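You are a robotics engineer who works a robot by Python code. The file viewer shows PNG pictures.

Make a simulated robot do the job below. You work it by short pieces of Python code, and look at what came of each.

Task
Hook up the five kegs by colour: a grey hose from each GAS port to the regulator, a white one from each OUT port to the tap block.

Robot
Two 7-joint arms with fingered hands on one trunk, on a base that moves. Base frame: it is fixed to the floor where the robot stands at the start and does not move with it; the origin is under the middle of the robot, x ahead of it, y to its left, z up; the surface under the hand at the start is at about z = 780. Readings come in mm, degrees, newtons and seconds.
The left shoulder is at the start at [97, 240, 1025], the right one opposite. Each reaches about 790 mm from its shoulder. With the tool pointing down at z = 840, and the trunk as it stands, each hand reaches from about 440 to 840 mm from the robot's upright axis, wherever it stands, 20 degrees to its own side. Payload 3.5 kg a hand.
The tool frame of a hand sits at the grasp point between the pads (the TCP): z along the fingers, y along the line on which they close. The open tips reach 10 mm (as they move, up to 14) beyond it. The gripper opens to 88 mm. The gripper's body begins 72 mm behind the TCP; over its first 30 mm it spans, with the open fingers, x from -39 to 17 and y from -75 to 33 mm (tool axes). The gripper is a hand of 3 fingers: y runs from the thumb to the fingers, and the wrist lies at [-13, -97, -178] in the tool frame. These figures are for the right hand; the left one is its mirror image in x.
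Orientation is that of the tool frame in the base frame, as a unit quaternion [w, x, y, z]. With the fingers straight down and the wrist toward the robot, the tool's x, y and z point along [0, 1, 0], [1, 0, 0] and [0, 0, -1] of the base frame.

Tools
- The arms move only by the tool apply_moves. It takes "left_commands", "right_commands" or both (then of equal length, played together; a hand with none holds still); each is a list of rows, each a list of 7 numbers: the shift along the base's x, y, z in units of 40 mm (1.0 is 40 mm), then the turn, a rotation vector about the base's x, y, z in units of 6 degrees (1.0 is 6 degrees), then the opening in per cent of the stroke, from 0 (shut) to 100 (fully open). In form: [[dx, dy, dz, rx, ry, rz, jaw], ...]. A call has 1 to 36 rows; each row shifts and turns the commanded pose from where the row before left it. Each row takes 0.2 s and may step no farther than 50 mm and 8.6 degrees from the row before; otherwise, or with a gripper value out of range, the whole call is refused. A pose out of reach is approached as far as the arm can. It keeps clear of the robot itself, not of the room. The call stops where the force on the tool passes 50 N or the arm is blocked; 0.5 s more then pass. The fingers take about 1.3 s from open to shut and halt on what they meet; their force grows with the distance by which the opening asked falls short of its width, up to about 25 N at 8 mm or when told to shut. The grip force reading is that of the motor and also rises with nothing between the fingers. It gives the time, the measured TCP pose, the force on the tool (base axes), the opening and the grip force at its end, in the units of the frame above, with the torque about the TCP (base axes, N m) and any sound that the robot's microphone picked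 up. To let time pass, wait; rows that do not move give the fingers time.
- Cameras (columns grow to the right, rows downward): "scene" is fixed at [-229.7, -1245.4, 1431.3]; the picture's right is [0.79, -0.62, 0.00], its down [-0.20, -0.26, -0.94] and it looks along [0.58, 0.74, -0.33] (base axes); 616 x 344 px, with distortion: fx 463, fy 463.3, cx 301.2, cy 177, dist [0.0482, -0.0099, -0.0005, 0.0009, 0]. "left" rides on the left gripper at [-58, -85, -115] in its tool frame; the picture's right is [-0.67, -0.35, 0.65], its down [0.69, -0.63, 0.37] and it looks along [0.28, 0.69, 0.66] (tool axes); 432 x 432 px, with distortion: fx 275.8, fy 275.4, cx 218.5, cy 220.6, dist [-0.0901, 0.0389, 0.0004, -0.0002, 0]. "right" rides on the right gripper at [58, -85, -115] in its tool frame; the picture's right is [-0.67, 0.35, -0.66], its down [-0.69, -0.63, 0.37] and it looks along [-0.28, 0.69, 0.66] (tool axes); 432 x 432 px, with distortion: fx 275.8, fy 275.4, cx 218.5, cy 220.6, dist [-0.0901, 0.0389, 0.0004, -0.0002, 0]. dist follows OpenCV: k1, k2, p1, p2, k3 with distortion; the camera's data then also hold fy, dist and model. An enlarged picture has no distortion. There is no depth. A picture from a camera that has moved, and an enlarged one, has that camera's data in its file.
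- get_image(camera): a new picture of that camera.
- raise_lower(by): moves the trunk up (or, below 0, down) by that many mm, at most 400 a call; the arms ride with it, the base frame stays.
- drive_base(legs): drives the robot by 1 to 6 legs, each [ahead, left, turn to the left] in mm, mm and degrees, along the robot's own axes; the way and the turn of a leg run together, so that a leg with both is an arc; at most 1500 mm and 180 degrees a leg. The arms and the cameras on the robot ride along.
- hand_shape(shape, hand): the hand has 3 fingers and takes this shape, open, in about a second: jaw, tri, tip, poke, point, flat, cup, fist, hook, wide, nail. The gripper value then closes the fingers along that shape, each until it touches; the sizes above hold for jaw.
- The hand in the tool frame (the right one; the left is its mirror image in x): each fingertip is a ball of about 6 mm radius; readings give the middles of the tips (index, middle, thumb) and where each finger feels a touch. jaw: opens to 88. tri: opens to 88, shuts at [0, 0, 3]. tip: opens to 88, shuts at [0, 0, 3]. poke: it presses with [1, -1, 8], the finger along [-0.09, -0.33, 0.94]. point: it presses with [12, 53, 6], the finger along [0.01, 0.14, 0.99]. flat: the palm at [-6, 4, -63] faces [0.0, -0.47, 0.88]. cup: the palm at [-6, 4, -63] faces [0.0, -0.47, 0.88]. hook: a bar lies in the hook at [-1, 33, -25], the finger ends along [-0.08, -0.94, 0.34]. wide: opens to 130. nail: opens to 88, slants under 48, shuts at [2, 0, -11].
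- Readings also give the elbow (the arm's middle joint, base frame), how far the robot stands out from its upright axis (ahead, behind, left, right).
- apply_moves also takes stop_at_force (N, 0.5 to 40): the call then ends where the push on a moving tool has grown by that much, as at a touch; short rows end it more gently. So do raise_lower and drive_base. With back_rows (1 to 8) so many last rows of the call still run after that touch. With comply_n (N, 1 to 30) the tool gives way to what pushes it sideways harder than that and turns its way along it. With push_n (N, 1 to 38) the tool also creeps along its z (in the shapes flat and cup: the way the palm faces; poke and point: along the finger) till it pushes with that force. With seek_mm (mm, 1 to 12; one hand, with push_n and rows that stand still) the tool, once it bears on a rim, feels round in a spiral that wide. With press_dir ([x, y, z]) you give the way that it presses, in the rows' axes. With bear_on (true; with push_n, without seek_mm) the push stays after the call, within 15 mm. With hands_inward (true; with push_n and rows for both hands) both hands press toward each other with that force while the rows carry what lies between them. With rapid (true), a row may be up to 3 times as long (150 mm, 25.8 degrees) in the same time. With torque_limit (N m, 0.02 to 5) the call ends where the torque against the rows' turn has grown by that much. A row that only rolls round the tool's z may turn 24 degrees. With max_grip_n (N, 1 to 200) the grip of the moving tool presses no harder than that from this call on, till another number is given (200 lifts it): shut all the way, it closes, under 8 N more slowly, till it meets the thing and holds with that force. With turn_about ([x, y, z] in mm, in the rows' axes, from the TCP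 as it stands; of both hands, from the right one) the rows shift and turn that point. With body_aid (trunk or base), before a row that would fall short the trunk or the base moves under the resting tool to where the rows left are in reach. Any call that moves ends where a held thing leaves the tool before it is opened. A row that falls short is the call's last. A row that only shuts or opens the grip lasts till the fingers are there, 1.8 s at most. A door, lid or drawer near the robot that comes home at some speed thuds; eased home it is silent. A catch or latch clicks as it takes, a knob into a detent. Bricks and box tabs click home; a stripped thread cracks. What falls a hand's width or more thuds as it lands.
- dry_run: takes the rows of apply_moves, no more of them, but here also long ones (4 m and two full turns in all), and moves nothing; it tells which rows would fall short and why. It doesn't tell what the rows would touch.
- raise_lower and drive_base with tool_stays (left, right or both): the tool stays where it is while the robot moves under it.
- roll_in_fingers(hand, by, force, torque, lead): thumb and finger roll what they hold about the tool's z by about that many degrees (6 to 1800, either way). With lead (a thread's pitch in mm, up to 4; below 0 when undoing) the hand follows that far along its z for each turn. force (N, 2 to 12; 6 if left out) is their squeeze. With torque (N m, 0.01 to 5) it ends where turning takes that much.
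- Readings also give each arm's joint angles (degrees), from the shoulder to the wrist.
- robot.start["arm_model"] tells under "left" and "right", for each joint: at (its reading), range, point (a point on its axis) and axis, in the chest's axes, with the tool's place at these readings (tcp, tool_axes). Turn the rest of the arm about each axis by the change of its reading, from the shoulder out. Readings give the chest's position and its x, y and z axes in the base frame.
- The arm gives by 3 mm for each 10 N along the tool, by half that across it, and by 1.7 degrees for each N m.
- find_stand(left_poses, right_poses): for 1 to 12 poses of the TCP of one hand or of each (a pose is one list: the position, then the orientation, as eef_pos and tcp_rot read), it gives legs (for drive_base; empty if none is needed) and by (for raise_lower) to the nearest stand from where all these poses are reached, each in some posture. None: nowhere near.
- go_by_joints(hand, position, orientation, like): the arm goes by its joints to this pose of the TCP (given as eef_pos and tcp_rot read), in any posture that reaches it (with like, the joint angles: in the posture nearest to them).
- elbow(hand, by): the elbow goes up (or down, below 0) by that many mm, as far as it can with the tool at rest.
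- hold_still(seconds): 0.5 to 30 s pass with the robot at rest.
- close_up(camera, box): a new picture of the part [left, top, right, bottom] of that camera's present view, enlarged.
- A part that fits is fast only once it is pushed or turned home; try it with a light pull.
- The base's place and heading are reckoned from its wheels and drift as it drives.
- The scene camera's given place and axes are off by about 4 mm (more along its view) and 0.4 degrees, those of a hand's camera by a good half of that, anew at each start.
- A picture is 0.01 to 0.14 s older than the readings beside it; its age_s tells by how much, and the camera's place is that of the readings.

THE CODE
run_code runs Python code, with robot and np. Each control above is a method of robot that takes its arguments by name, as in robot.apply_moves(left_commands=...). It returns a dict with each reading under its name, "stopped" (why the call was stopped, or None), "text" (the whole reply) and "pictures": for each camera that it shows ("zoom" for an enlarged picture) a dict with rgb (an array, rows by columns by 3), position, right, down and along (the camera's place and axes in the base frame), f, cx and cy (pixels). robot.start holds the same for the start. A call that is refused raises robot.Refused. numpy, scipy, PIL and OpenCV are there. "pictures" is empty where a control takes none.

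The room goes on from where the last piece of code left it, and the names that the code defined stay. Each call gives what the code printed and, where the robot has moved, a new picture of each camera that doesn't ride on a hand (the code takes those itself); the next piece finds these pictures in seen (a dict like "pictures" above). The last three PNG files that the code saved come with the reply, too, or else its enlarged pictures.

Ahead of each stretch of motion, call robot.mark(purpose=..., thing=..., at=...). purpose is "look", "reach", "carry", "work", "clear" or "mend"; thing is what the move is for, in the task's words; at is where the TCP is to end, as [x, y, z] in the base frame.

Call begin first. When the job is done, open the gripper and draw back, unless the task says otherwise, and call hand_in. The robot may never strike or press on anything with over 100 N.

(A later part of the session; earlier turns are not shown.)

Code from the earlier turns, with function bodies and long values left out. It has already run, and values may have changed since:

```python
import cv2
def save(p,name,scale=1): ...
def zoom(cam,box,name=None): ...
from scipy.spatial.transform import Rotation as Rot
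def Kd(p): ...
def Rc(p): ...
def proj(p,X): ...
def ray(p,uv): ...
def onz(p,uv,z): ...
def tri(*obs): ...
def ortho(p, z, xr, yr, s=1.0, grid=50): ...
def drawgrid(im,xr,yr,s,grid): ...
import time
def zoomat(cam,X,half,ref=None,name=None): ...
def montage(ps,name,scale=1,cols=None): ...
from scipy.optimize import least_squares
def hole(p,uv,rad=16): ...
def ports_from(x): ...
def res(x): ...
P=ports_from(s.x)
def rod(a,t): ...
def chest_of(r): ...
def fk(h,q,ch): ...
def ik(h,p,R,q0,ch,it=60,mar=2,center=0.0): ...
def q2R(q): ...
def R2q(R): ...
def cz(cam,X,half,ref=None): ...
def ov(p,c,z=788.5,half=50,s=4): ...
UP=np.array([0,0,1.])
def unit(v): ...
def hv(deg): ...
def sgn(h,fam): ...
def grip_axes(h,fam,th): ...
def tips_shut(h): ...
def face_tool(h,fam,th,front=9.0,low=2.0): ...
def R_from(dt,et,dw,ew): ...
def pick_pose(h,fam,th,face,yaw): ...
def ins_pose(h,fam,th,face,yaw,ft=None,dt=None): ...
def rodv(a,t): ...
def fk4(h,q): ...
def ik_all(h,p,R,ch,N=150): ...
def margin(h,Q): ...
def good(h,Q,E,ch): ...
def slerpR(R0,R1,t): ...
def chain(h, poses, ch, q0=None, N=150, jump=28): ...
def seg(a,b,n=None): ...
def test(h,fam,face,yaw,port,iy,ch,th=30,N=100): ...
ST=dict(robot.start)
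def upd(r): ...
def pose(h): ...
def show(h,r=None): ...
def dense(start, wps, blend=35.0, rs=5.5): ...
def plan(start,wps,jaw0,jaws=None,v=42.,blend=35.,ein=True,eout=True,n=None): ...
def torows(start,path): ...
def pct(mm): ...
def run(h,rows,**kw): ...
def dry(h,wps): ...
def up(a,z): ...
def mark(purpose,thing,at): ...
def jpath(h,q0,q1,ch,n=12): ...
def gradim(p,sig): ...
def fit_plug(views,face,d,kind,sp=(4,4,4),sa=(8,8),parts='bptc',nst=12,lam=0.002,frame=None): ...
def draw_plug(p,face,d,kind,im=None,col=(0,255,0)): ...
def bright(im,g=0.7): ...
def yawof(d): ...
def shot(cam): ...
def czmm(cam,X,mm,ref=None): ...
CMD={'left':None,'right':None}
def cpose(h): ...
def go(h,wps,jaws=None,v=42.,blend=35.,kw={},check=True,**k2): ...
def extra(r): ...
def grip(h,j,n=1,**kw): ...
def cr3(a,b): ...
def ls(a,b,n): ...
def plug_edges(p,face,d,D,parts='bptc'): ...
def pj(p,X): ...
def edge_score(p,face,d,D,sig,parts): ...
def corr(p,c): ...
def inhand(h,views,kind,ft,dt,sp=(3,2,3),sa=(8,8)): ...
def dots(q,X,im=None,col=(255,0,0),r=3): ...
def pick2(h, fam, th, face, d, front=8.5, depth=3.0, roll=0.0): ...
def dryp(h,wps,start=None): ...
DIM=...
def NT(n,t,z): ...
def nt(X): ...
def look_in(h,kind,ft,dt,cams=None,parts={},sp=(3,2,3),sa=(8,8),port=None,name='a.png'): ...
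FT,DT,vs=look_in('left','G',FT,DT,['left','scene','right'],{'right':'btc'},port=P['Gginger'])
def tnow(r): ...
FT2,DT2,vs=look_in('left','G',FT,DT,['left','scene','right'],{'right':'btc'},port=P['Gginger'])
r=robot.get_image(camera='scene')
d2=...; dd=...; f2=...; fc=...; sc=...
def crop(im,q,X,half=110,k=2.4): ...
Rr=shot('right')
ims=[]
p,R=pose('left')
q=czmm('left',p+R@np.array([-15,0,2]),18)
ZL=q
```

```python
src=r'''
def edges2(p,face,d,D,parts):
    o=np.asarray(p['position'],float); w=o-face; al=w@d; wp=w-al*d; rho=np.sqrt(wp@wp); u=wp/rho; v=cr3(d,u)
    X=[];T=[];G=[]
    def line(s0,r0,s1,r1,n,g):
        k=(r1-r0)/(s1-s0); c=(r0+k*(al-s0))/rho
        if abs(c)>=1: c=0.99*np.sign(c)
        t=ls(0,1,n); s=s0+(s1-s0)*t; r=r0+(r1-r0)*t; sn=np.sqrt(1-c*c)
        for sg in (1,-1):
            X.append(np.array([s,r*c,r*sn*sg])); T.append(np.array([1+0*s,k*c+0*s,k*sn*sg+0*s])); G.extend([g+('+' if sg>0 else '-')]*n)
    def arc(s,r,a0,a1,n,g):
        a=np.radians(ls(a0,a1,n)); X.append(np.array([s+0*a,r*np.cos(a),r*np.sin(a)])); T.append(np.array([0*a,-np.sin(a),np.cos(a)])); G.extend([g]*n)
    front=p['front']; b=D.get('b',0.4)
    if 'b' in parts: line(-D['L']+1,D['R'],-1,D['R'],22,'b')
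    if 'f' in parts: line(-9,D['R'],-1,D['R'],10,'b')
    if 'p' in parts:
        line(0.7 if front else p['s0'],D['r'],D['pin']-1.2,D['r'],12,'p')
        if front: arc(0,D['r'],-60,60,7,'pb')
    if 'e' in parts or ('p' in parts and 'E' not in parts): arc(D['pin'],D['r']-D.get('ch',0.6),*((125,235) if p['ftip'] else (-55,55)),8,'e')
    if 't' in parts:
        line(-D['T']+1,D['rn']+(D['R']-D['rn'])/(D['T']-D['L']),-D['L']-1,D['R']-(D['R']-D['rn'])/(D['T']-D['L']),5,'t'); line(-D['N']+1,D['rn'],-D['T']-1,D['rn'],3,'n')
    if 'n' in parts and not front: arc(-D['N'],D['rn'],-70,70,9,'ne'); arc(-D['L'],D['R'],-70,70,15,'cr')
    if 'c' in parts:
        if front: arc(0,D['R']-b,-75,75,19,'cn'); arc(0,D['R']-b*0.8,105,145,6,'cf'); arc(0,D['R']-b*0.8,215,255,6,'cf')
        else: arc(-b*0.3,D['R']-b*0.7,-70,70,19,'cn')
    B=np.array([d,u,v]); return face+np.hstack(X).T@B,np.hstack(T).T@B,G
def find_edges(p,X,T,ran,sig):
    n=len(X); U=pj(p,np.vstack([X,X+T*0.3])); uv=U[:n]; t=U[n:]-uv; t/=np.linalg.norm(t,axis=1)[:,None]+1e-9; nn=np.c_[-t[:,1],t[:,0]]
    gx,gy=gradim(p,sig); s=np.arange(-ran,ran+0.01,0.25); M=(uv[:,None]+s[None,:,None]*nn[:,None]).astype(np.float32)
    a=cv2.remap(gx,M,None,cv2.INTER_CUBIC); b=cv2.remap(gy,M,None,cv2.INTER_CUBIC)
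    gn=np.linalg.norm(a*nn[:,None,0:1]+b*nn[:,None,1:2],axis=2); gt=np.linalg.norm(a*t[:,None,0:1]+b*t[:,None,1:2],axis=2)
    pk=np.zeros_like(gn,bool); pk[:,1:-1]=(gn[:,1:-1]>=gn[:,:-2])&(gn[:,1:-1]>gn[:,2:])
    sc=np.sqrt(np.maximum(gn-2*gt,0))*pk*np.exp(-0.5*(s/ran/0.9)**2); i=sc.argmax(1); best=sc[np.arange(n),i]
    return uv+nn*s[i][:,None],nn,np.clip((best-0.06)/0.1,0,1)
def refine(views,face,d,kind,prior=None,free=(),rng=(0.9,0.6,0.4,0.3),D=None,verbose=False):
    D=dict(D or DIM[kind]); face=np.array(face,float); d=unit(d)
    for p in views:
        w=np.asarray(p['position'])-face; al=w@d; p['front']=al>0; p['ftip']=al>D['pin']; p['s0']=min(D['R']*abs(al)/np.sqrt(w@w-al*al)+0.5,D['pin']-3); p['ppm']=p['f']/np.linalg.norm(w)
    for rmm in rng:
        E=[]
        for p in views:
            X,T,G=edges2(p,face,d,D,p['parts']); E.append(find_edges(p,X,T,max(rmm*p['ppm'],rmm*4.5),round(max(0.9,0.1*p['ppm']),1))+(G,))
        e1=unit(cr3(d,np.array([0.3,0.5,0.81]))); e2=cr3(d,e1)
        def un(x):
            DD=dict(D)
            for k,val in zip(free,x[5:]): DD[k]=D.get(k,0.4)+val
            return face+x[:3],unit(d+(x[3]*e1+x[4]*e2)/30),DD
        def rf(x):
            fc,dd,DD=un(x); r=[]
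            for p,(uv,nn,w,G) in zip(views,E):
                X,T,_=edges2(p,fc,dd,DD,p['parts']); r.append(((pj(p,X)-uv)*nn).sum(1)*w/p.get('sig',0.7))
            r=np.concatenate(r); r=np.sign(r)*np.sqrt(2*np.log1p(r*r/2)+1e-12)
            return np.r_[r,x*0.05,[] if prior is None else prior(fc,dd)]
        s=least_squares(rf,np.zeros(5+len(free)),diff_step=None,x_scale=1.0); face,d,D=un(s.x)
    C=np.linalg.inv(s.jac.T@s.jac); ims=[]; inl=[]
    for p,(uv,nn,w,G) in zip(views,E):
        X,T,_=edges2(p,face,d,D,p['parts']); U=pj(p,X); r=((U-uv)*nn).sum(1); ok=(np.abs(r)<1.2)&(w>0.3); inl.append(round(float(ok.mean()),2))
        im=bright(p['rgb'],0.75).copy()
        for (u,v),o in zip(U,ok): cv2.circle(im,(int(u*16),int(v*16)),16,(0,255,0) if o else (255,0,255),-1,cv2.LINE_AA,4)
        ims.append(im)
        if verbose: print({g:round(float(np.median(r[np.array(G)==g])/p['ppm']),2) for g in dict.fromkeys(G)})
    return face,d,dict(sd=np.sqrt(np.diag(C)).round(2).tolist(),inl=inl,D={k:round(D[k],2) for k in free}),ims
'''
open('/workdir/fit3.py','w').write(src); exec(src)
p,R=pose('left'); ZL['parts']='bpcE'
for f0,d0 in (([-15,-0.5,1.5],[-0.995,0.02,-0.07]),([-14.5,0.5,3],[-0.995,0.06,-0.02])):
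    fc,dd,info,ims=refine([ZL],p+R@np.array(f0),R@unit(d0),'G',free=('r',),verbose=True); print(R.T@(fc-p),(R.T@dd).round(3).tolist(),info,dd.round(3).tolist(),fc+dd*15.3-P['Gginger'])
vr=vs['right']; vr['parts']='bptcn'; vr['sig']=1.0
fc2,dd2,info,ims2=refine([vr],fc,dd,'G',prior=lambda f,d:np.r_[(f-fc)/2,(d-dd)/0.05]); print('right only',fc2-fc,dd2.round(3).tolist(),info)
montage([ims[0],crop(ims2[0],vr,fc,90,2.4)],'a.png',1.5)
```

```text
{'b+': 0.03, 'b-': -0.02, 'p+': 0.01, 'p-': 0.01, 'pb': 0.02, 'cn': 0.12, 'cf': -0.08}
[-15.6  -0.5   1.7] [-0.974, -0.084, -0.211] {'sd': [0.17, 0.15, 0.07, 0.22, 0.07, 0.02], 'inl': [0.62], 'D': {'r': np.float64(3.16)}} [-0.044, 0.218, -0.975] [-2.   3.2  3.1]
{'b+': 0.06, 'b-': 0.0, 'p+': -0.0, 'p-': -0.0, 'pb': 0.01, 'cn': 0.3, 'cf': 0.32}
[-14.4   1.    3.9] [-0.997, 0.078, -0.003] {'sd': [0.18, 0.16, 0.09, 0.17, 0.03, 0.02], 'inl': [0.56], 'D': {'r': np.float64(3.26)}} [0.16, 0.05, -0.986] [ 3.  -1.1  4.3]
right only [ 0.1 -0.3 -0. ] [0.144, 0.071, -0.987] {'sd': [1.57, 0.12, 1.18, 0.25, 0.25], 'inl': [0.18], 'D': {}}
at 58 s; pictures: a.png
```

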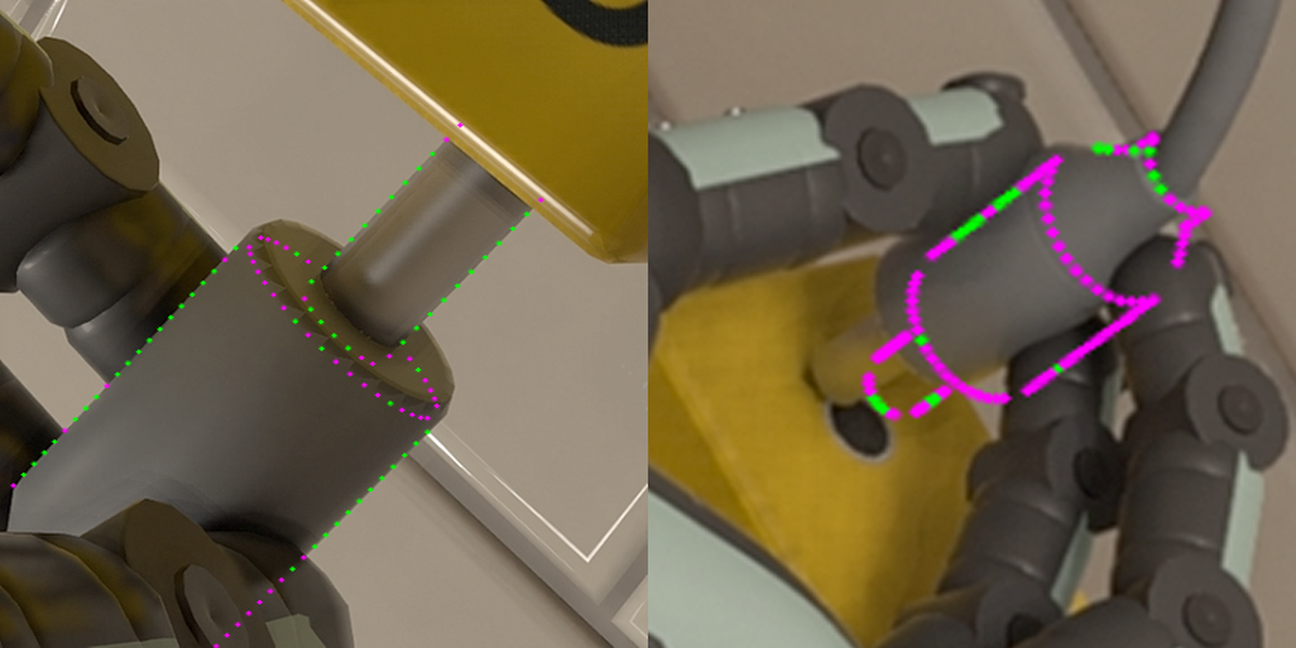

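```python
src=r'''
def score2(views,face,d,D):
    s=0
    for p in views:
        X,T,G=edges2(p,face,d,D,p['parts']); n=len(X); U=pj(p,np.vstack([X,X+T*0.3])); uv=U[:n]; t=U[n:]-uv; t/=np.linalg.norm(t,axis=1)[:,None]+1e-9
        gx,gy=gradim(p,round(max(0.9,0.1*p['ppm']),1)); m=uv.astype(np.float32)[:,None]
        a=cv2.remap(gx,m,None,cv2.INTER_CUBIC)[:,0]; b=cv2.remap(gy,m,None,cv2.INTER_CUBIC)[:,0]
        gn=np.sqrt(((-a*t[:,1:2]+b*t[:,0:1])**2).sum(1)); gt=np.sqrt(((a*t[:,0:1]+b*t[:,1:2])**2).sum(1))
        s+=np.minimum(np.sqrt(np.maximum(gn-2*gt,0)),0.3).mean()
    return s/len(views)
def refine_ms(views,face,d,kind,prior=None,free=(),ax=(-1.5,0,1.5),tl=(-8,-4,0,4,8),top=3):
    face=np.array(face,float); d=unit(d); o=np.asarray(views[0]['position']); los=unit(face-o); e=unit(los-d*(los@d)); out=[]
    for a_ in ax:
        for t_ in tl:
            dd=unit(d+np.radians(t_)*e); fc=face+a_*d+np.radians(t_)*10*los*0
            dd=unit(d+np.radians(t_)*los/max(np.linalg.norm(cr3(los,d)),0.3))
            f,d2,info,ims=refine(views,fc,dd,kind,prior,free,rng=(0.8,0.5,0.3)); D=dict(DIM[kind]); D.update(info['D'])
            out.append((score2(views,f,d2,D)-(0 if prior is None else 0.002*float(np.sum(np.square(prior(f,d2))))),f,d2,info,ims))
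    out.sort(key=lambda x:-x[0]); return out
'''
open('/workdir/fit4.py','w').write(src); exec(src)
t0=time.time()
out=refine_ms([ZL],p+R@np.array([-15,-0.5,1.5]),R@unit([-0.995,0.02,-0.07]),'G',free=('r',))
for sc,fc,dd,info,ims in out[:8]: print(round(sc,3),R.T@(fc-p),(R.T@dd).round(3).tolist(),info['inl'],info['D'],dd.round(3).tolist(),fc+dd*15.3-P['Gginger'])
sc,fc,dd,info,ims=out[0]; print(time.time()-t0)
vr['parts']='bptcn'
out2=refine_ms([vr],fc+[0,2,0],dd,'G',prior=lambda f,d:np.r_[(f-fc)/2,(d-dd)/0.03],tl=(0,)); sc2,fc2,dd2,info2,ims2=out2[0]; print(fc2-fc,dd2.round(3).tolist(),info2)
montage([ims[0],crop(ims2[0],vr,fc,90,2.4)],'a.png',1.5)
```

```text
0.239 [-16.1   0.6   3.2] [-0.997, 0.026, -0.071] [0.77] {'r': np.float64(3.22)} [0.095, 0.105, -0.99] [1.6 0.3 2.5]
0.239 [-16.    0.6   3.2] [-0.997, 0.024, -0.073] [0.75] {'r': np.float64(3.22)} [0.093, 0.107, -0.99] [1.6 0.4 2.5]
0.239 [-16.    0.6   3.2] [-0.997, 0.024, -0.073] [0.76] {'r': np.float64(3.22)} [0.092, 0.107, -0.99] [1.6 0.4 2.5]
0.239 [-16.    0.6   3.2] [-0.997, 0.024, -0.073] [0.76] {'r': np.float64(3.22)} [0.093, 0.107, -0.99] [1.6 0.4 2.5]
0.222 [-15.9   0.2   2.6] [-0.993, -0.011, -0.119] [0.71] {'r': np.float64(3.21)} [0.048, 0.144, -0.988] [0.3 1.4 2.6]
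0.203 [-15.6  -0.5   1.7] [-0.973, -0.085, -0.213] [0.61] {'r': np.float64(3.16)} [-0.046, 0.219, -0.975] [-2.   3.2  3.1]
0.178 [-14.3   1.1   4. ] [-0.996, 0.086, 0.007] [0.57] {'r': np.float64(3.27)} [0.169, 0.042, -0.985] [ 3.3 -1.4  4.3]
0.177 [-14.4   1.1   4. ] [-0.997, 0.083, 0.004] [0.55] {'r': np.float64(3.27)} [0.166, 0.045, -0.985] [ 3.2 -1.3  4.3]
2.6648337841033936
[ 0.1  2.8 -1.3] [0.075, 0.145, -0.987] {'sd': [1.45, 0.07, 1.12, 0.23, 0.13], 'inl': [0.53], 'D': {}}
at 58 s; pictures: a.png
```

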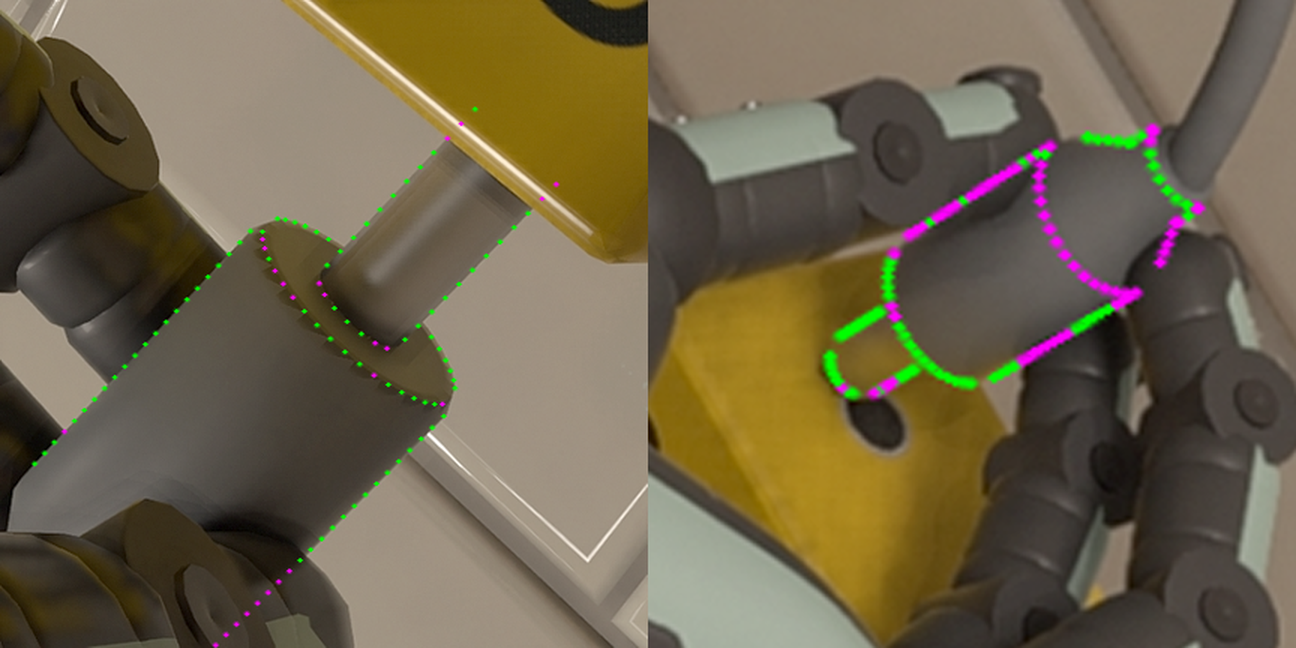

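```python
DIM={'G':dict(R=8.0,r=3.2,pin=15.3,L=23.5,T=30.5,N=35.5,rn=4.3),'W':dict(R=8.0,r=4.7,pin=15.3,L=23.5,T=30.5,N=35.5,rn=4.3)}
def upright(h,tip,dw,shift):
    p,R=pose(h); dw=unit(dw); ax=np.cross(dw,-UP); Rr=Rot.from_rotvec(unit(ax)*np.arcsin(np.linalg.norm(ax))).as_matrix()
    return (tip+Rr@(p-tip)+np.asarray(shift,float),Rr@R)
p,R=pose('left'); dw=unit([0.085,0.12,-0.99]); tipw=P['Gginger']+[0,2.5,2.8]
FT=R.T@(tipw-15.3*dw-p); DT=R.T@dw
b=upright('left',tipw,dw,[0.8,-5.3,0]); CMD['left']=None
r=go('left',[b],v=20,n=4)
def rel_view(cam,face,dw,kind,port,parts='bptcn',mm=30):
    q=czmm(cam,face,mm); q['parts']=parts; q['sig']=1.0
    out=refine_ms([q],face,dw,kind,prior=lambda f,d:np.r_[(f-face)/3,(d-dw)/0.05],tl=(0,)); sc,fc,dd,info,ims=out[0]
    return q,fc,dd,info,dots(q,port,ims[0],r=1)
p,R=pose('left'); q1=czmm('left',p+R@FT,22); q2=czmm('right',p+R@FT,30); q3=czmm('scene',p+R@FT,30)
q1['parts']='bpcE'; sc,fc,dd,info,ims=refine_ms([q1],p+R@FT,R@DT,'G')[0]; print(round(sc,3),R.T@(fc-p),(R.T@dd).round(3).tolist(),info['inl'],dd.round(3).tolist(),fc+dd*15.3-P['Gginger'])
montage([ims[0],bright(crop(q2['rgb'],q2,fc,90,2.4)),bright(crop(q3['rgb'],q3,fc,65,3.32))],'a.png',1.2)
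```

```text
t 59.0 stop None left p [810.8, 22.9, 1009.6] F [0.6, 0.0, -0.1] w 8.7 gf 20.1 q [97, 40, -72, 66, -39, -11, 39] elb [413, 310, 1027]
   | left_touch: [[-7.2, 6.3, 2.9], [8.9, 4.1, 2.8], [0.5, -8.6, 2.0]]
   err [0.6 0.  1.3] ang 0.40 rows 4
0.17 [-17.4  -0.2   2.3] [-0.997, 0.026, -0.076] [0.58] [0.004, -0.015, -1.0] [ 2.2 -4.1  2.6]
at 59 s; pictures: scene, a.png
```

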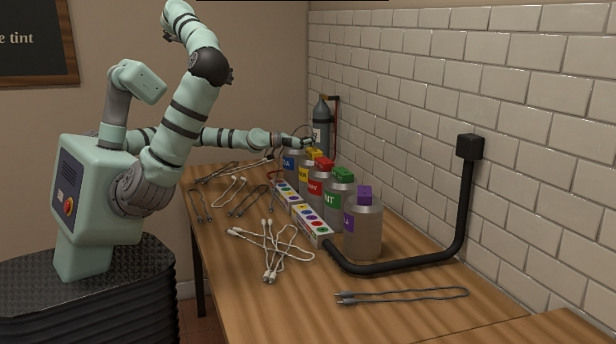

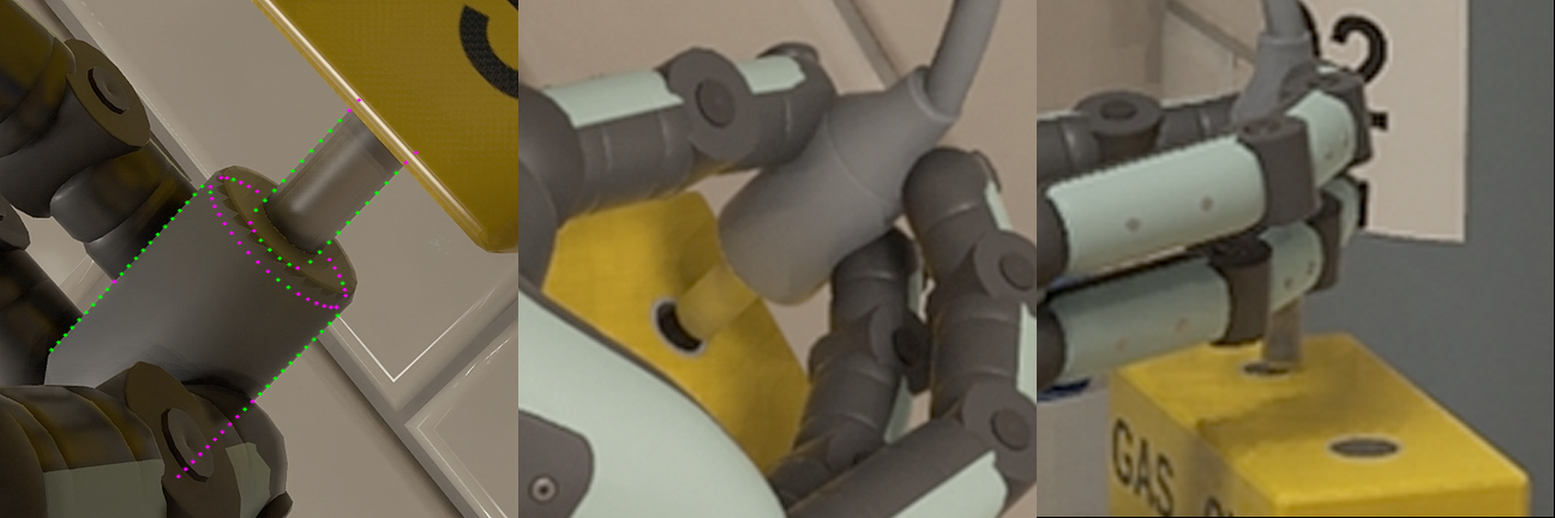

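```python
mark('work','grey hose plug into the ginger keg GAS port',pose('left')[0]+[-1.7,1.5,-17])
r=run('left',[[-1.7/40,1.5/40,0,0,0,0,0]])
r=run('left',[[0,0,0,0,0,0,0]]*2,push_n=12,seek_mm=3,press_dir=[0,0,-1]); CMD['left']=None; print(ST['left_fingertips'])
p,R=pose('left'); q1=czmm('left',p+R@FT,30); q2=czmm('right',p+R@FT,30); q3=czmm('scene',p+R@FT,30)
montage([bright(q1['rgb']),bright(crop(q2['rgb'],q2,p+R@FT,90,2.4)),bright(crop(q3['rgb'],q3,p+R@FT,65,3.32))],'a.png',1.2)
```

```text
t 59.4 stop None left p [808.7, 24.9, 1009.6] F [-1.3, 0.2, -0.7] w 8.7 gf 20.3 q [97, 41, -73, 67, -38, -11, 39] elb [413, 315, 1029]
   | left_touch: [[-7.3, 5.8, 3.5], [8.5, 4.3, 2.6], [0.4, -9.0, 2.4]]
t 63.2 stop stopped in row 2 (left hand): it sank and bears again, or is held from two sides; the commanded pose is now the measured one left p [808.1, 24.4, 993.9] F [0.1, -0.1, 5.4] w 9.5 gf 20.6 q [93, 40, -68, 66, -44, -9, 38] elb [410, 314, 1004]
   | left_mean force: [0.15, -0.32, 4.59]
   | left_touch: [[-2.9, 6.3, 2.7], [6.8, 5.8, 2.8], [0.7, -9.0, 1.7]]
   | right_mean force: [0.12, -0.11, 0.01]
   | the left tool went since the first touch: [-0.2, 0.8, -7.0]
   | stopped in row 2 (left hand): it sank and bears again, or is held from two sides; the commanded pose is now the measured one
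[[-2.8, 9.1, 3.5], [6.7, 8.9, 3.2], [0.6, -11.8, 2.2]]
at 63 s; pictures: scene, a.png
```

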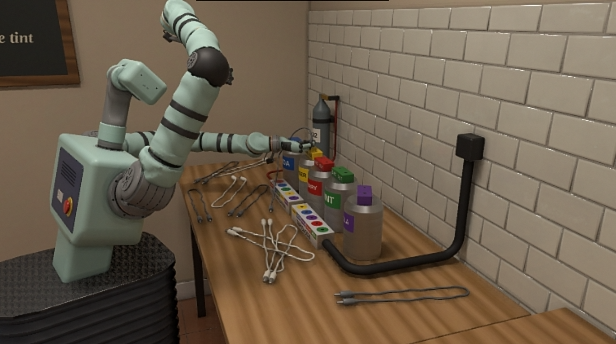

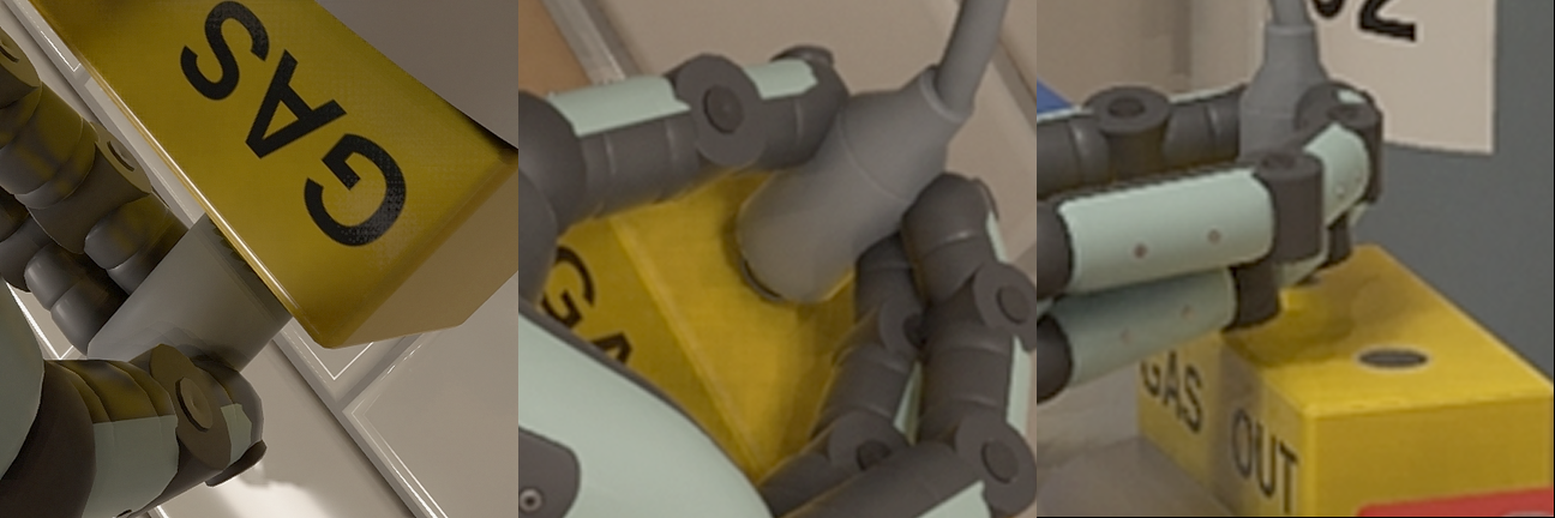

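```python
r=run('left',[[0,0,0,0,0,0,0]]*5,push_n=18,press_dir=[0,0,-1],max_grip_n=25); CMD['left']=None; print(ST['left_fingertips'])
p,R=pose('left'); q1=czmm('left',p+R@FT,30); q2=czmm('right',p+R@FT,30); q3=czmm('scene',p+R@FT,30)
montage([bright(q1['rgb']),bright(crop(q2['rgb'],q2,p+R@FT,90,2.4)),bright(crop(q3['rgb'],q3,p+R@FT,65,3.32))],'a.png',1.2)
```

```text
t 64.3 stop None left p [808.2, 26.2, 990.8] F [0.7, -0.3, 15.1] w 7.8 gf 25.2 q [92, 38, -66, 65, -46, -8, 37] elb [412, 308, 998]
   | left_mean force: [0.33, -0.24, 11.16]
   | left_touch: [[-0.7, 6.4, 3.3], [11.8, 6.3, 2.9], [4.6, -9.7, 2.1]]
   | right_mean force: [-0.1, 0.14, -0.08]
[[-1.5, 9.7, 3.0], [13.7, 9.0, 3.6], [2.4, -12.5, 2.0]]
at 64 s; pictures: scene, a.png
```

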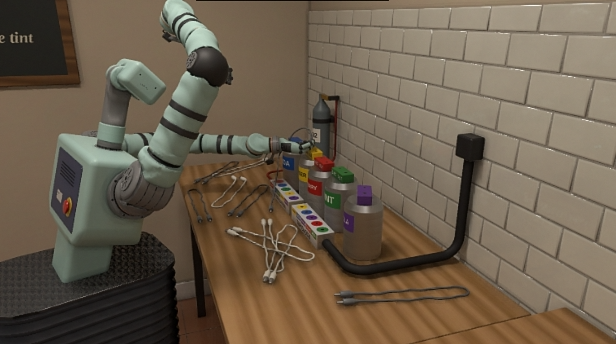

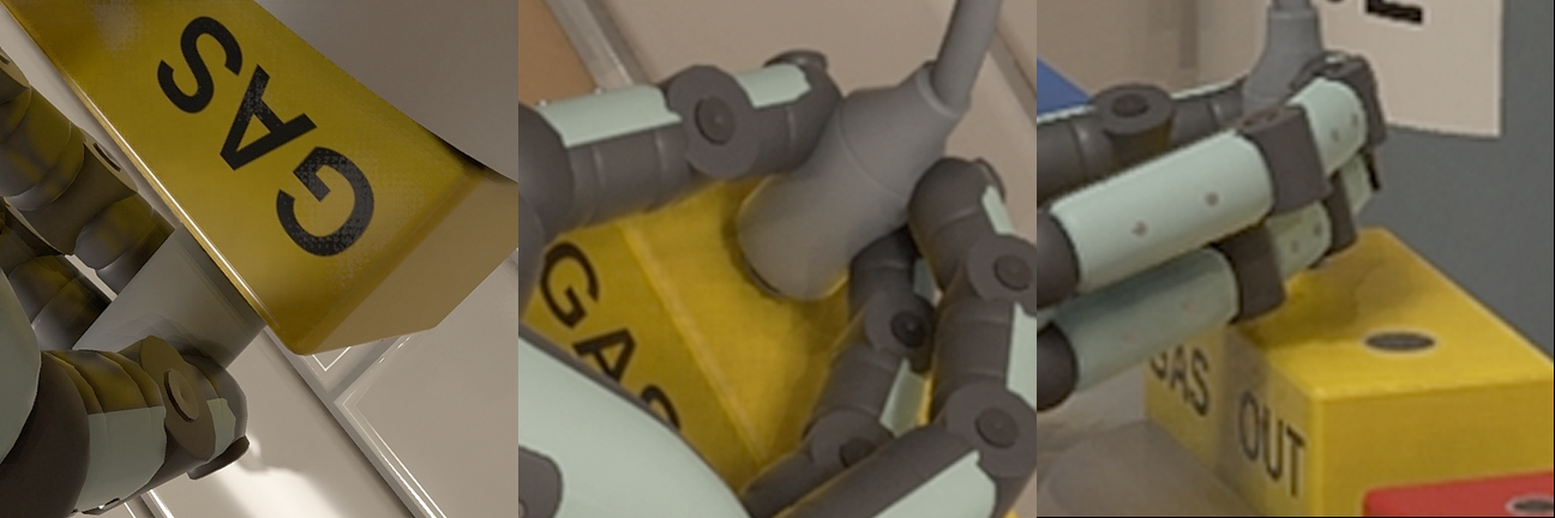

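```python
print(r['text'])
q2['parts']='btcn'; q3['parts']='t'; q2['sig']=1.0
Pg=P['Gginger']+[0.3,-1.7,0]
for g in (0,2,4):
    f0=Pg+[0,0,g]
    out=refine_ms([q2],f0,-UP,'G',prior=lambda f,d:np.r_[(f-Pg)[:2]/0.3,(d+UP)/0.03],tl=(0,),ax=(-1,0,1)); sc,fc,dd,info,ims=out[0]; print(g,round(sc,3),fc-Pg,dd.round(3).tolist(),info['inl'])
montage([crop(ims[0],q2,fc,70,3.1)]+[bright(crop(draw_plug(q3,P['Gginger']+[0,0,g],-UP,'G'),q3,fc,50,4.3)) for g in (0,4)],'a.png',1.2)
```

```text
t: 64.3
left_eef_pos: [808.2, 26.2, 990.8]
left_tcp_rot: [0.006, 0.671, -0.02, 0.741]
left_force: [0.7, -0.3, 15.1]
left_mean force: [0.33, -0.24, 11.16]
left_ft_torque: [0.07, -0.02, 0.04]
left_grip_width: 7.8
left_grip_force: 25.2
left_shape: jaw
left_fingertips: [[-1.5, 9.7, 3.0], [13.7, 9.0, 3.6], [2.4, -12.5, 2.0]]
left_touch: [[-0.7, 6.4, 3.3], [11.8, 6.3, 2.9], [4.6, -9.7, 2.1]]
left_joint angles: [91.5, 38.5, -65.7, 65.0, -46.4, -8.2, 37.3]
left_elbow: [412.2, 308.3, 997.9]
right_eef_pos: [402.2, -15.2, 1247.0]
right_tcp_rot: [-0.001, 0.707, 0.707, 0.0]
right_force: [0.3, 0.2, -0.1]
right_mean force: [-0.1, 0.14, -0.08]
right_ft_torque: [0.03, -0.03, 0.01]
right_grip_width: 87.7
right_grip_force: 0.0
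right_shape: jaw
right_fingertips: [[5.2, 49.7, 1.5], [-8.6, 49.8, 3.5], [-0.1, -49.8, 1.7]]
right_joint angles: [166.4, 51.1, -85.2, 88.5, -108.3, 121.6, -148.6]
right_elbow: [250.2, -287.3, 1320.8]
left joints allow a turn about the tool's z of: [50.0, 0.0]
trunk travel left (down, up): [-123.0, 332.0]
robot x, y, heading: [-1.1, -0.8, -0.0]
stands out: [821.0, 239.0, 379.0, 349.0]
chest position: [57.7, -0.8, 1036.6]
chest axes: [[0.958, 0.0, -0.2866], [0.0, 1.0, 0.0], [0.2866, 0.0, 0.958]]
0 0.07 [0.  0.6 0.2] [-0.018, -0.016, -1.0] [0.22]
2 0.07 [0.  0.6 0.2] [-0.018, -0.016, -1.0] [0.22]
4 0.063 [-0.   0.4  1.8] [-0.011, -0.012, -1.0] [0.13]
at 64 s; pictures: a.png
```

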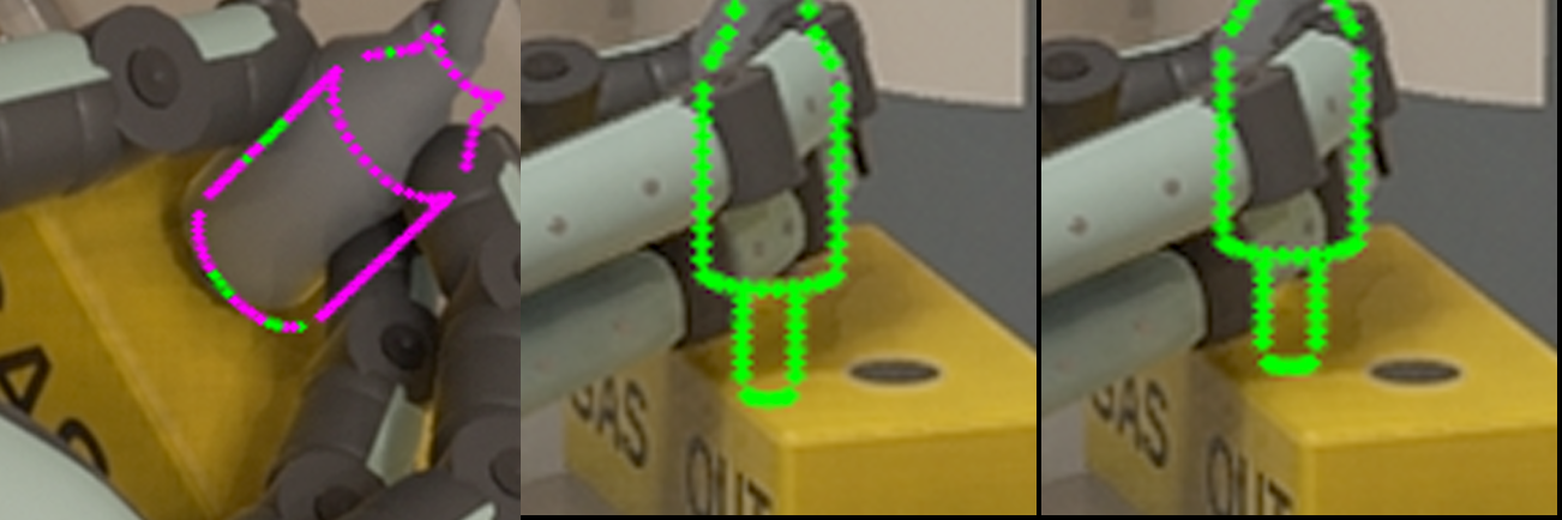

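```python
def neckshot(port,mm=30): 
    q=czmm('scene',port+[0,0,20],mm); return bright(crop(q['rgb'],q,port+[0,0,20],55,3.3))
ims=[neckshot(P['Gginger'])]
mark('work','light pull on the grey plug in the ginger GAS port',pose('left')[0]+[0,0,9])
r=run('left',[[0,0,3.5/40,0,0,0,0]]*2+[[0,0,0,0,0,0,0]]*2); print(ST['left_fingertips']); ims.append(neckshot(P['Gginger']))
r=run('left',[[0,0,2/40,0,0,0,0]]+[[0,0,0,0,0,0,0]]*2); print(ST['left_fingertips']); ims.append(neckshot(P['Gginger']))
montage(ims,'a.png',1.3)
```

```text
t 65.2 stop None left p [808.7, 25.6, 992.1] F [0.1, 0.3, 5.5] w 7.8 gf 25.4 q [93, 39, -68, 66, -44, -9, 37] elb [409, 312, 1004]
   | left_mean force: [-0.27, 0.33, 5.79]
   | left_touch: [[-0.7, 6.2, 1.7], [10.7, 4.5, 1.7], [1.9, -8.6, 2.2]]
   | right_mean force: [0.27, 0.03, 0.49]
[[-1.5, 9.7, 3.0], [13.1, 8.3, 3.0], [1.6, -12.2, 2.7]]
t 65.9 stop None left p [810.1, 25.9, 992.5] F [-1.3, 1.1, 2.9] w 8.0 gf 25.2 q [93, 39, -68, 66, -44, -9, 37] elb [411, 311, 1005]
   | left_mean force: [-1.86, 1.19, 3.15]
   | left_touch: [[-1.0, 6.1, 2.7], [10.4, 4.7, 2.8], [1.9, -8.5, 1.4]]
   | right_mean force: [0.28, 0.33, 0.06]
[[-1.5, 9.7, 3.0], [11.1, 7.5, 2.7], [1.6, -12.2, 2.7]]
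at 66 s; pictures: scene, a.png
```

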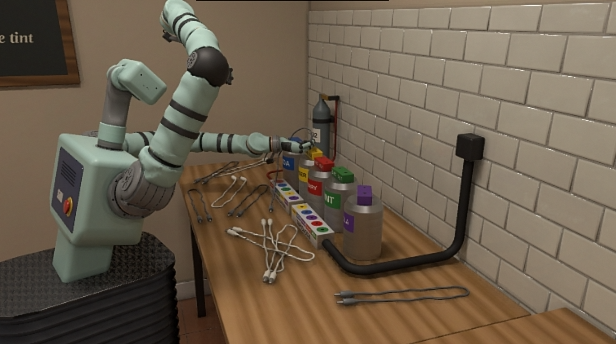

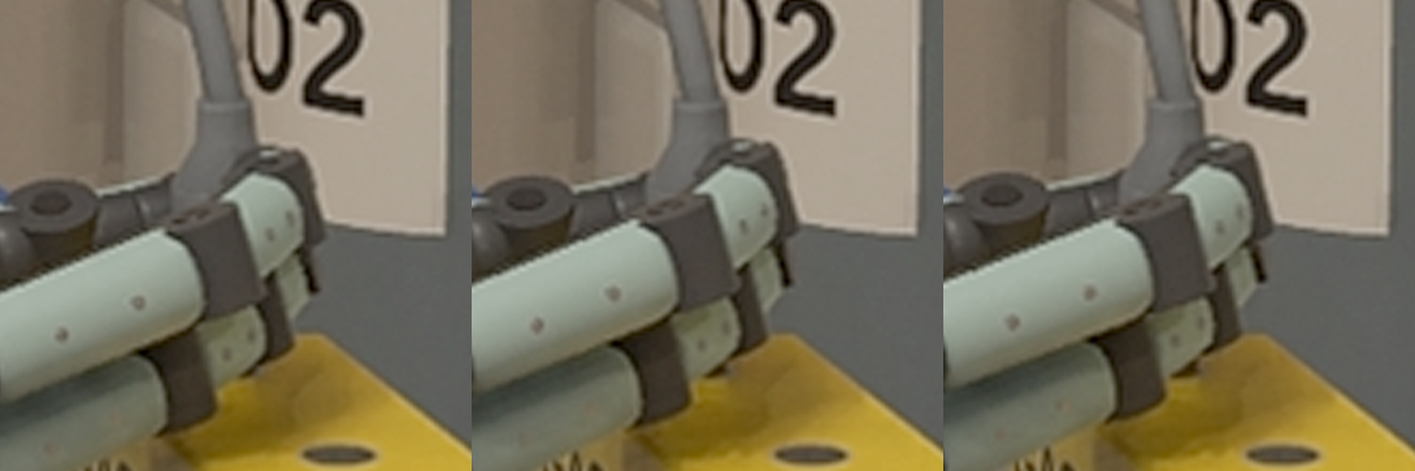

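```python
ims=ims[-1:]
r=run('left',[[-0.8/40,0,3/40,0,0,0,0]]+[[0,0,0,0,0,0,0]]*2); print(ST['left_fingertips']); ims.append(neckshot(P['Gginger']))
r=run('left',[[0,0,3/40,0,0,0,0]]+[[0,0,0,0,0,0,0]]*2); print(ST['left_fingertips']); ims.append(neckshot(P['Gginger']))
montage(ims,'a.png',1.3)
```

```text
t 66.6 stop None left p [809.5, 25.0, 994.9] F [-1.2, 0.6, -3.9] w 8.0 gf 25.8 q [94, 40, -69, 66, -43, -9, 38] elb [409, 312, 1011]
   | left_mean force: [-1.6, 0.69, -2.37]
   | left_touch: [[-1.3, 5.7, 2.7], [9.5, 5.1, 3.2], [1.5, -8.9, 2.2]]
   | right_mean force: [-0.11, 0.08, 0.08]
[[-1.5, 9.7, 3.0], [9.6, 8.7, 2.8], [1.3, -12.0, 2.7]]
t 67.3 stop None left p [809.4, 24.5, 996.1] F [-0.8, 1.0, -9.1] w 8.1 gf 25.2 q [94, 40, -70, 67, -42, -10, 38] elb [411, 314, 1010]
   | left_mean force: [-1.36, 0.48, -7.51]
   | left_touch: [[-0.9, 7.2, 1.7], [9.6, 5.5, 1.8], [0.1, -8.7, 1.6]]
   | right_mean force: [-0.05, -0.16, 0.12]
[[-1.5, 9.7, 3.0], [9.6, 8.7, 2.8], [0.0, -12.1, 2.3]]
at 67 s; pictures: scene, a.png
```

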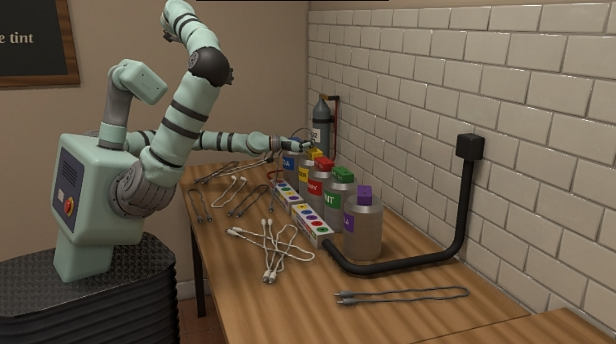

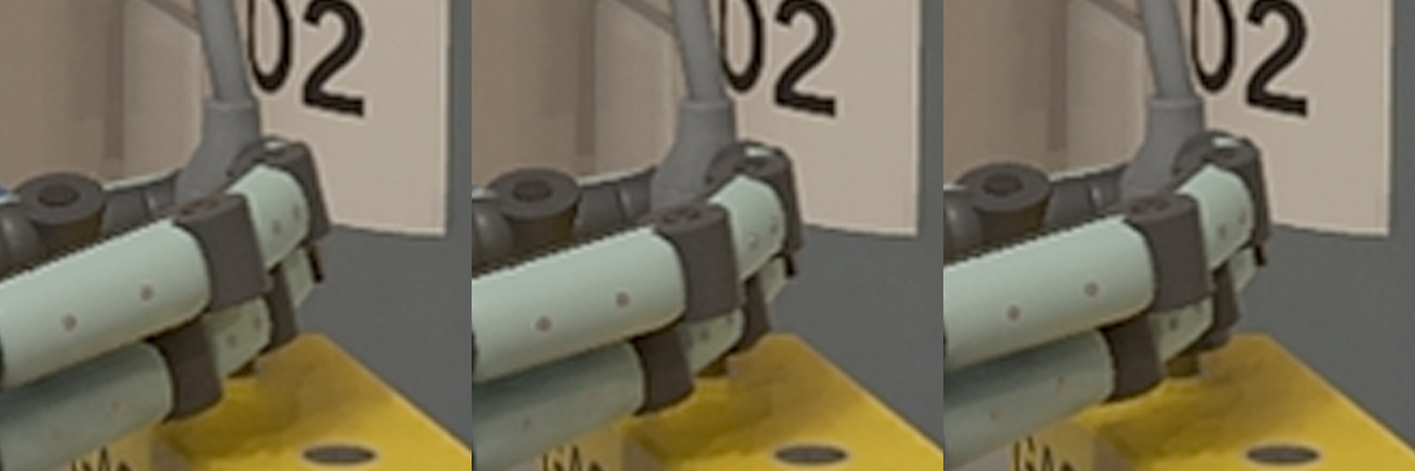

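```python
ims=[neckshot(P['Gginger'])]
p,R=pose('left'); ax=unit(np.cross(UP,R[:,2]))
mark('work','press the grey plug home in the ginger GAS port',p+[0,0,-7])
rows=[[0,0,-1.5/40,*(ax*2.5/6).tolist(),0]]*4+[[0,0,0,0,0,0,0]]*5
r=run('left',rows,push_n=26,press_dir=[0,0,-1]); CMD['left']=None; print(ST['left_fingertips'])
ims.append(neckshot(P['Gginger'])); q2=czmm('right',P['Gginger']+[0,0,10],30); ims.append(bright(crop(q2['rgb'],q2,P['Gginger']+[0,0,10],90,2)))
montage(ims,'a.png',1.3)
```

```text
t 69.3 stop None left p [808.0, 24.4, 983.8] F [2.9, -0.7, 26.2] w 7.8 gf 24.9 q [102, 41, -82, 65, -29, -8, 41] elb [412, 303, 1045]
   | left_mean force: [3.31, -1.1, 22.66]
   | left_touch: [[-5.9, 6.6, 3.1], [9.0, 6.0, 2.3], [6.3, -9.0, 2.0]]
   | right_mean force: [0.17, 0.09, 0.05]
   | heard: snap
[[-4.7, 8.4, 3.5], [7.9, 9.2, 3.4], [5.9, -11.3, 1.4]]
at 69 s; pictures: scene, a.png
```

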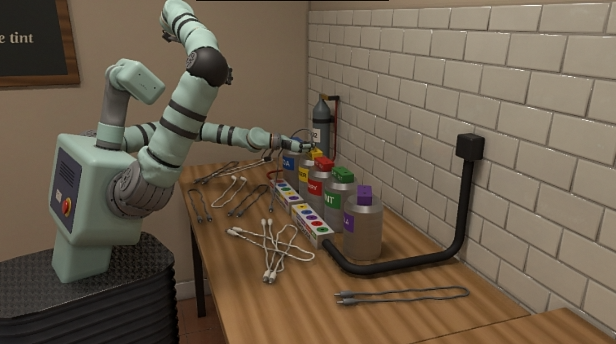

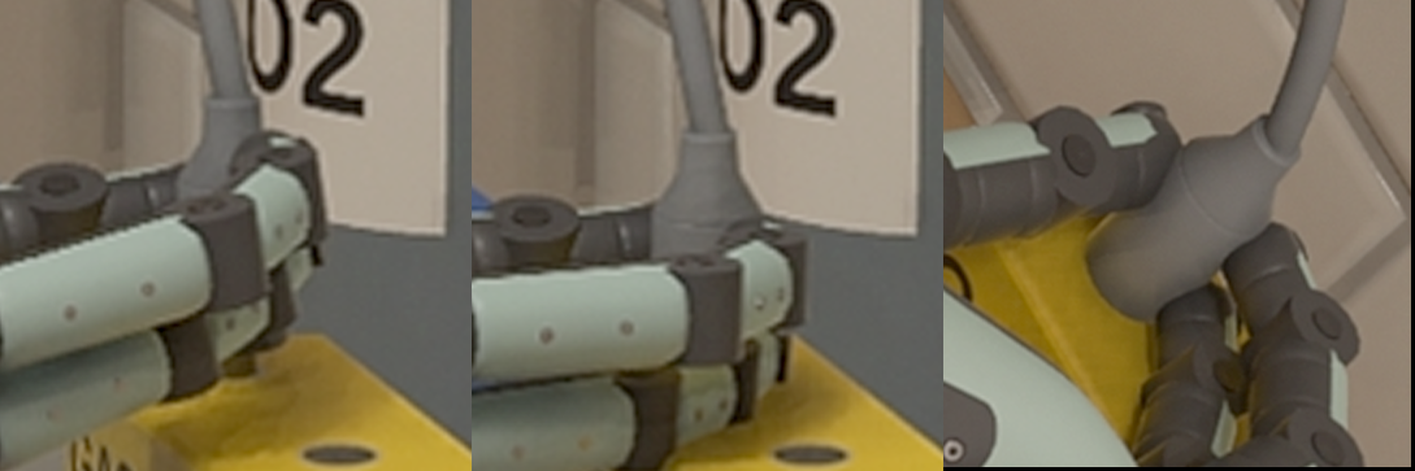

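```python
p,R=pose('left')
mark('clear','grey plug in the ginger GAS port',p+[0,0,6])
r=run('left',[[0,0,5/40,0,0,0,pct(12)],[0,0,5/40,0,0,0,pct(25)],[0,0,5/40,0,0,0,pct(36)],[0,0,0,0,0,0,pct(36)]]); CMD['left']=None
Rr=shot('right'); Ll=shot('left')
montage([czmm('right',[680,90,880],190,Rr),czmm('scene',[700,90,920],170),Ll],'a.png',1.2)
```

```text
t 71.3 stop None left p [808.6, 26.7, 987.2] F [-0.3, -0.2, 1.0] w 35.9 gf 0.0 q [104, 42, -86, 66, -26, -8, 42] elb [410, 309, 1060]
at 71 s; pictures: scene
```

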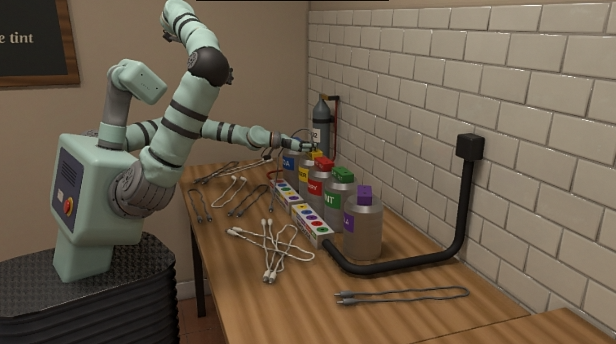

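View /workdir/runs/start0/a.png

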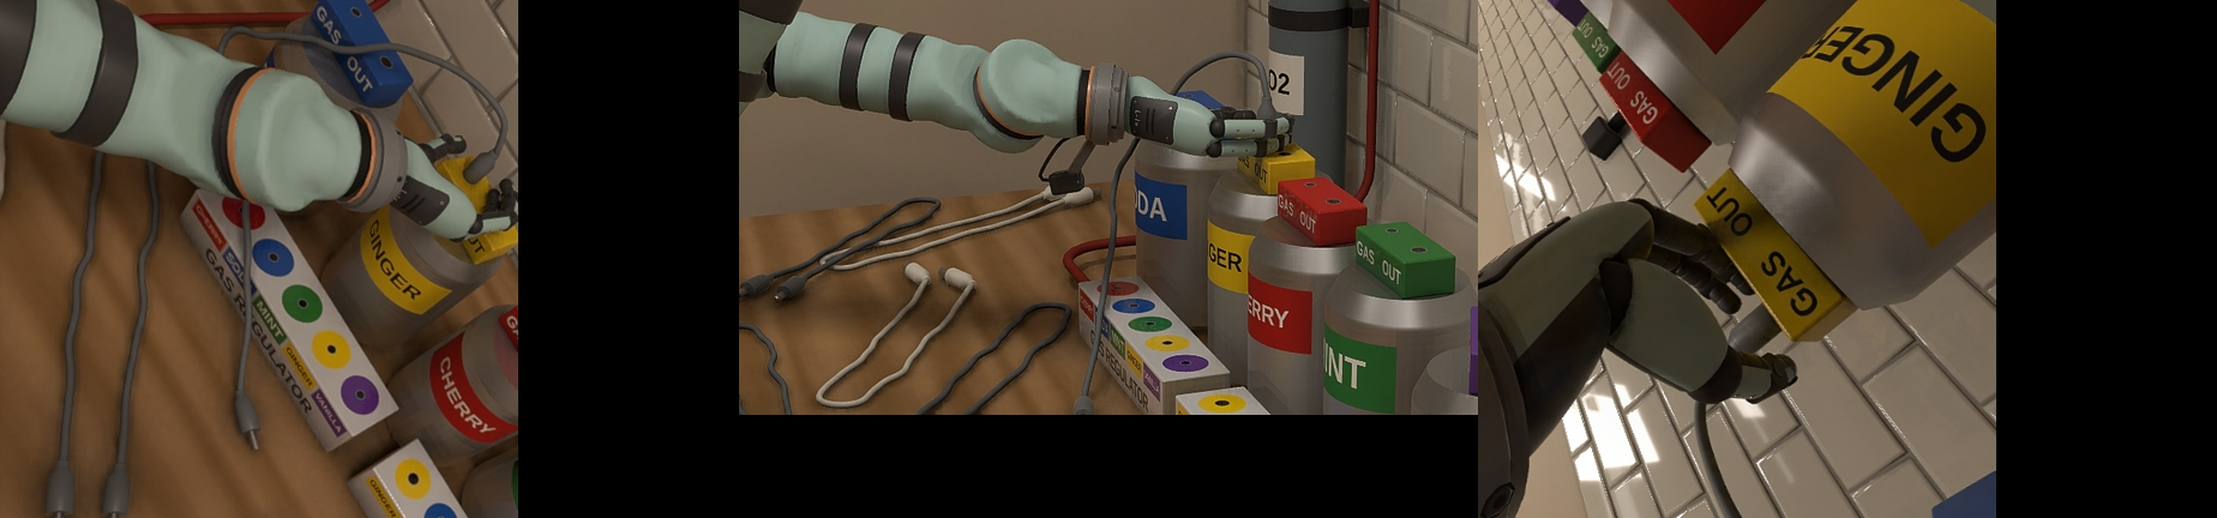

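```python
qr=czmm('right',[680,90,880],190,Rr); qs=czmm('scene',[700,90,920],170)
def curve3(q1,pts1,q2,pts2):
    pts2=np.array(pts2,float); dn=np.vstack([np.linspace(a,b,12,endpoint=False) for a,b in zip(pts2[:-1],pts2[1:])]); out=[]
    for u in pts1:
        c=[tri((q1,u),(q2,v)) for v in dn]; e=np.array([x[1][0] for x in c]); loc=[i for i in range(len(e)) if e[i]<2.5 and e[i]<=e[max(i-3,0):i+4].min()]
        out.append([nt(c[i][0]).round() for i in loc][:3])
    return out
p1=np.array([(497,153),(503,120),(490,85),(450,60),(400,46),(330,41),(280,38),(245,31),(226,42),(222,58),(247,205),(247,260),(248,330),(243,390)])/1.2
p2=(np.array([(1267,92),(1260,65),(1232,54),(1200,66),(1178,90),(1140,138),(1120,170),(1112,205),(1112,260),(1102,310),(1095,360),(1086,398)])-[739,0])/1.2
for u,o in zip(p1,curve3(qr,p1,qs,p2)): print(u,o)
p,R=pose('left'); print('cam',nt(p+R@[-58,-85,-115]),'wrist',nt(p+R@[13,-97,-178]),'flange',nt(p+R@[13,-50,-115]))
X=onz(qr,np.array([251,424])/1.2,788); X2=onz(qr,np.array([243,395])/1.2,790); print(X,X2)
def fit_table(X,yaw,kind,cams=('right','scene'),sp=(5,5,3),sa=(10,10),pitch=0,name='a.png'):
    vs=[czmm(c,X,40) for c in cams]; d0=unit(hv(yaw)+UP*np.tan(np.radians(pitch)))
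    fc,dd,sc=fit_plug(vs,X,d0,kind,sp=sp,sa=sa); print('plug',fc,'nt',nt(fc),'yaw %.1f pitch %.1f sc %.2f'%(yawof(dd),np.degrees(np.arcsin(dd[2])),sc))
    ims=[bright(draw_plug(q,fc,dd,kind),0.8) for q in vs]
    if name: montage(ims,name,1)
    return fc,dd,ims
fc,dd,ims=fit_table(X,yawof(X-X2),'G',pitch=-5)
```

```text
[414.2 127.5] [array([ 761.,  284., 1014.]), array([ 712.,  270., 1048.])]
[419.2 100. ] [array([ 761.,  300., 1033.])]
[408.3  70.8] []
[375.  50.] [array([796., 380., 994.]), array([ 750.,  359., 1028.])]
[333.3  38.3] [array([ 732.,  387., 1008.])]
[275.   34.2] [array([714., 424., 965.])]
[233.3  31.7] [array([701., 453., 932.])]
[204.2  25.8] [array([697., 480., 905.])]
[188.3  35. ] [array([692., 487., 882.])]
[185.   48.3] [array([687., 478., 874.])]
[205.8 170.8] [array([648., 360., 850.]), array([648., 361., 847.])]
[205.8 216.7] [array([630., 322., 832.])]
[206.7 275. ] [array([609., 272., 812.])]
[202.5 325. ] [array([589., 232., 792.])]
cam [618.8 332.2 941.5] wrist [ 561.8  326.3 1018.1] flange [ 635.2  298.9 1011.5]
[614.6   8.4 788. ] [628.6  29.2 790. ]
plug [609.8   4.  787.5] nt [576.7 198.2 787.5] yaw -125.5 pitch 0.7 sc 0.48
at 71 s; pictures: a.png
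```

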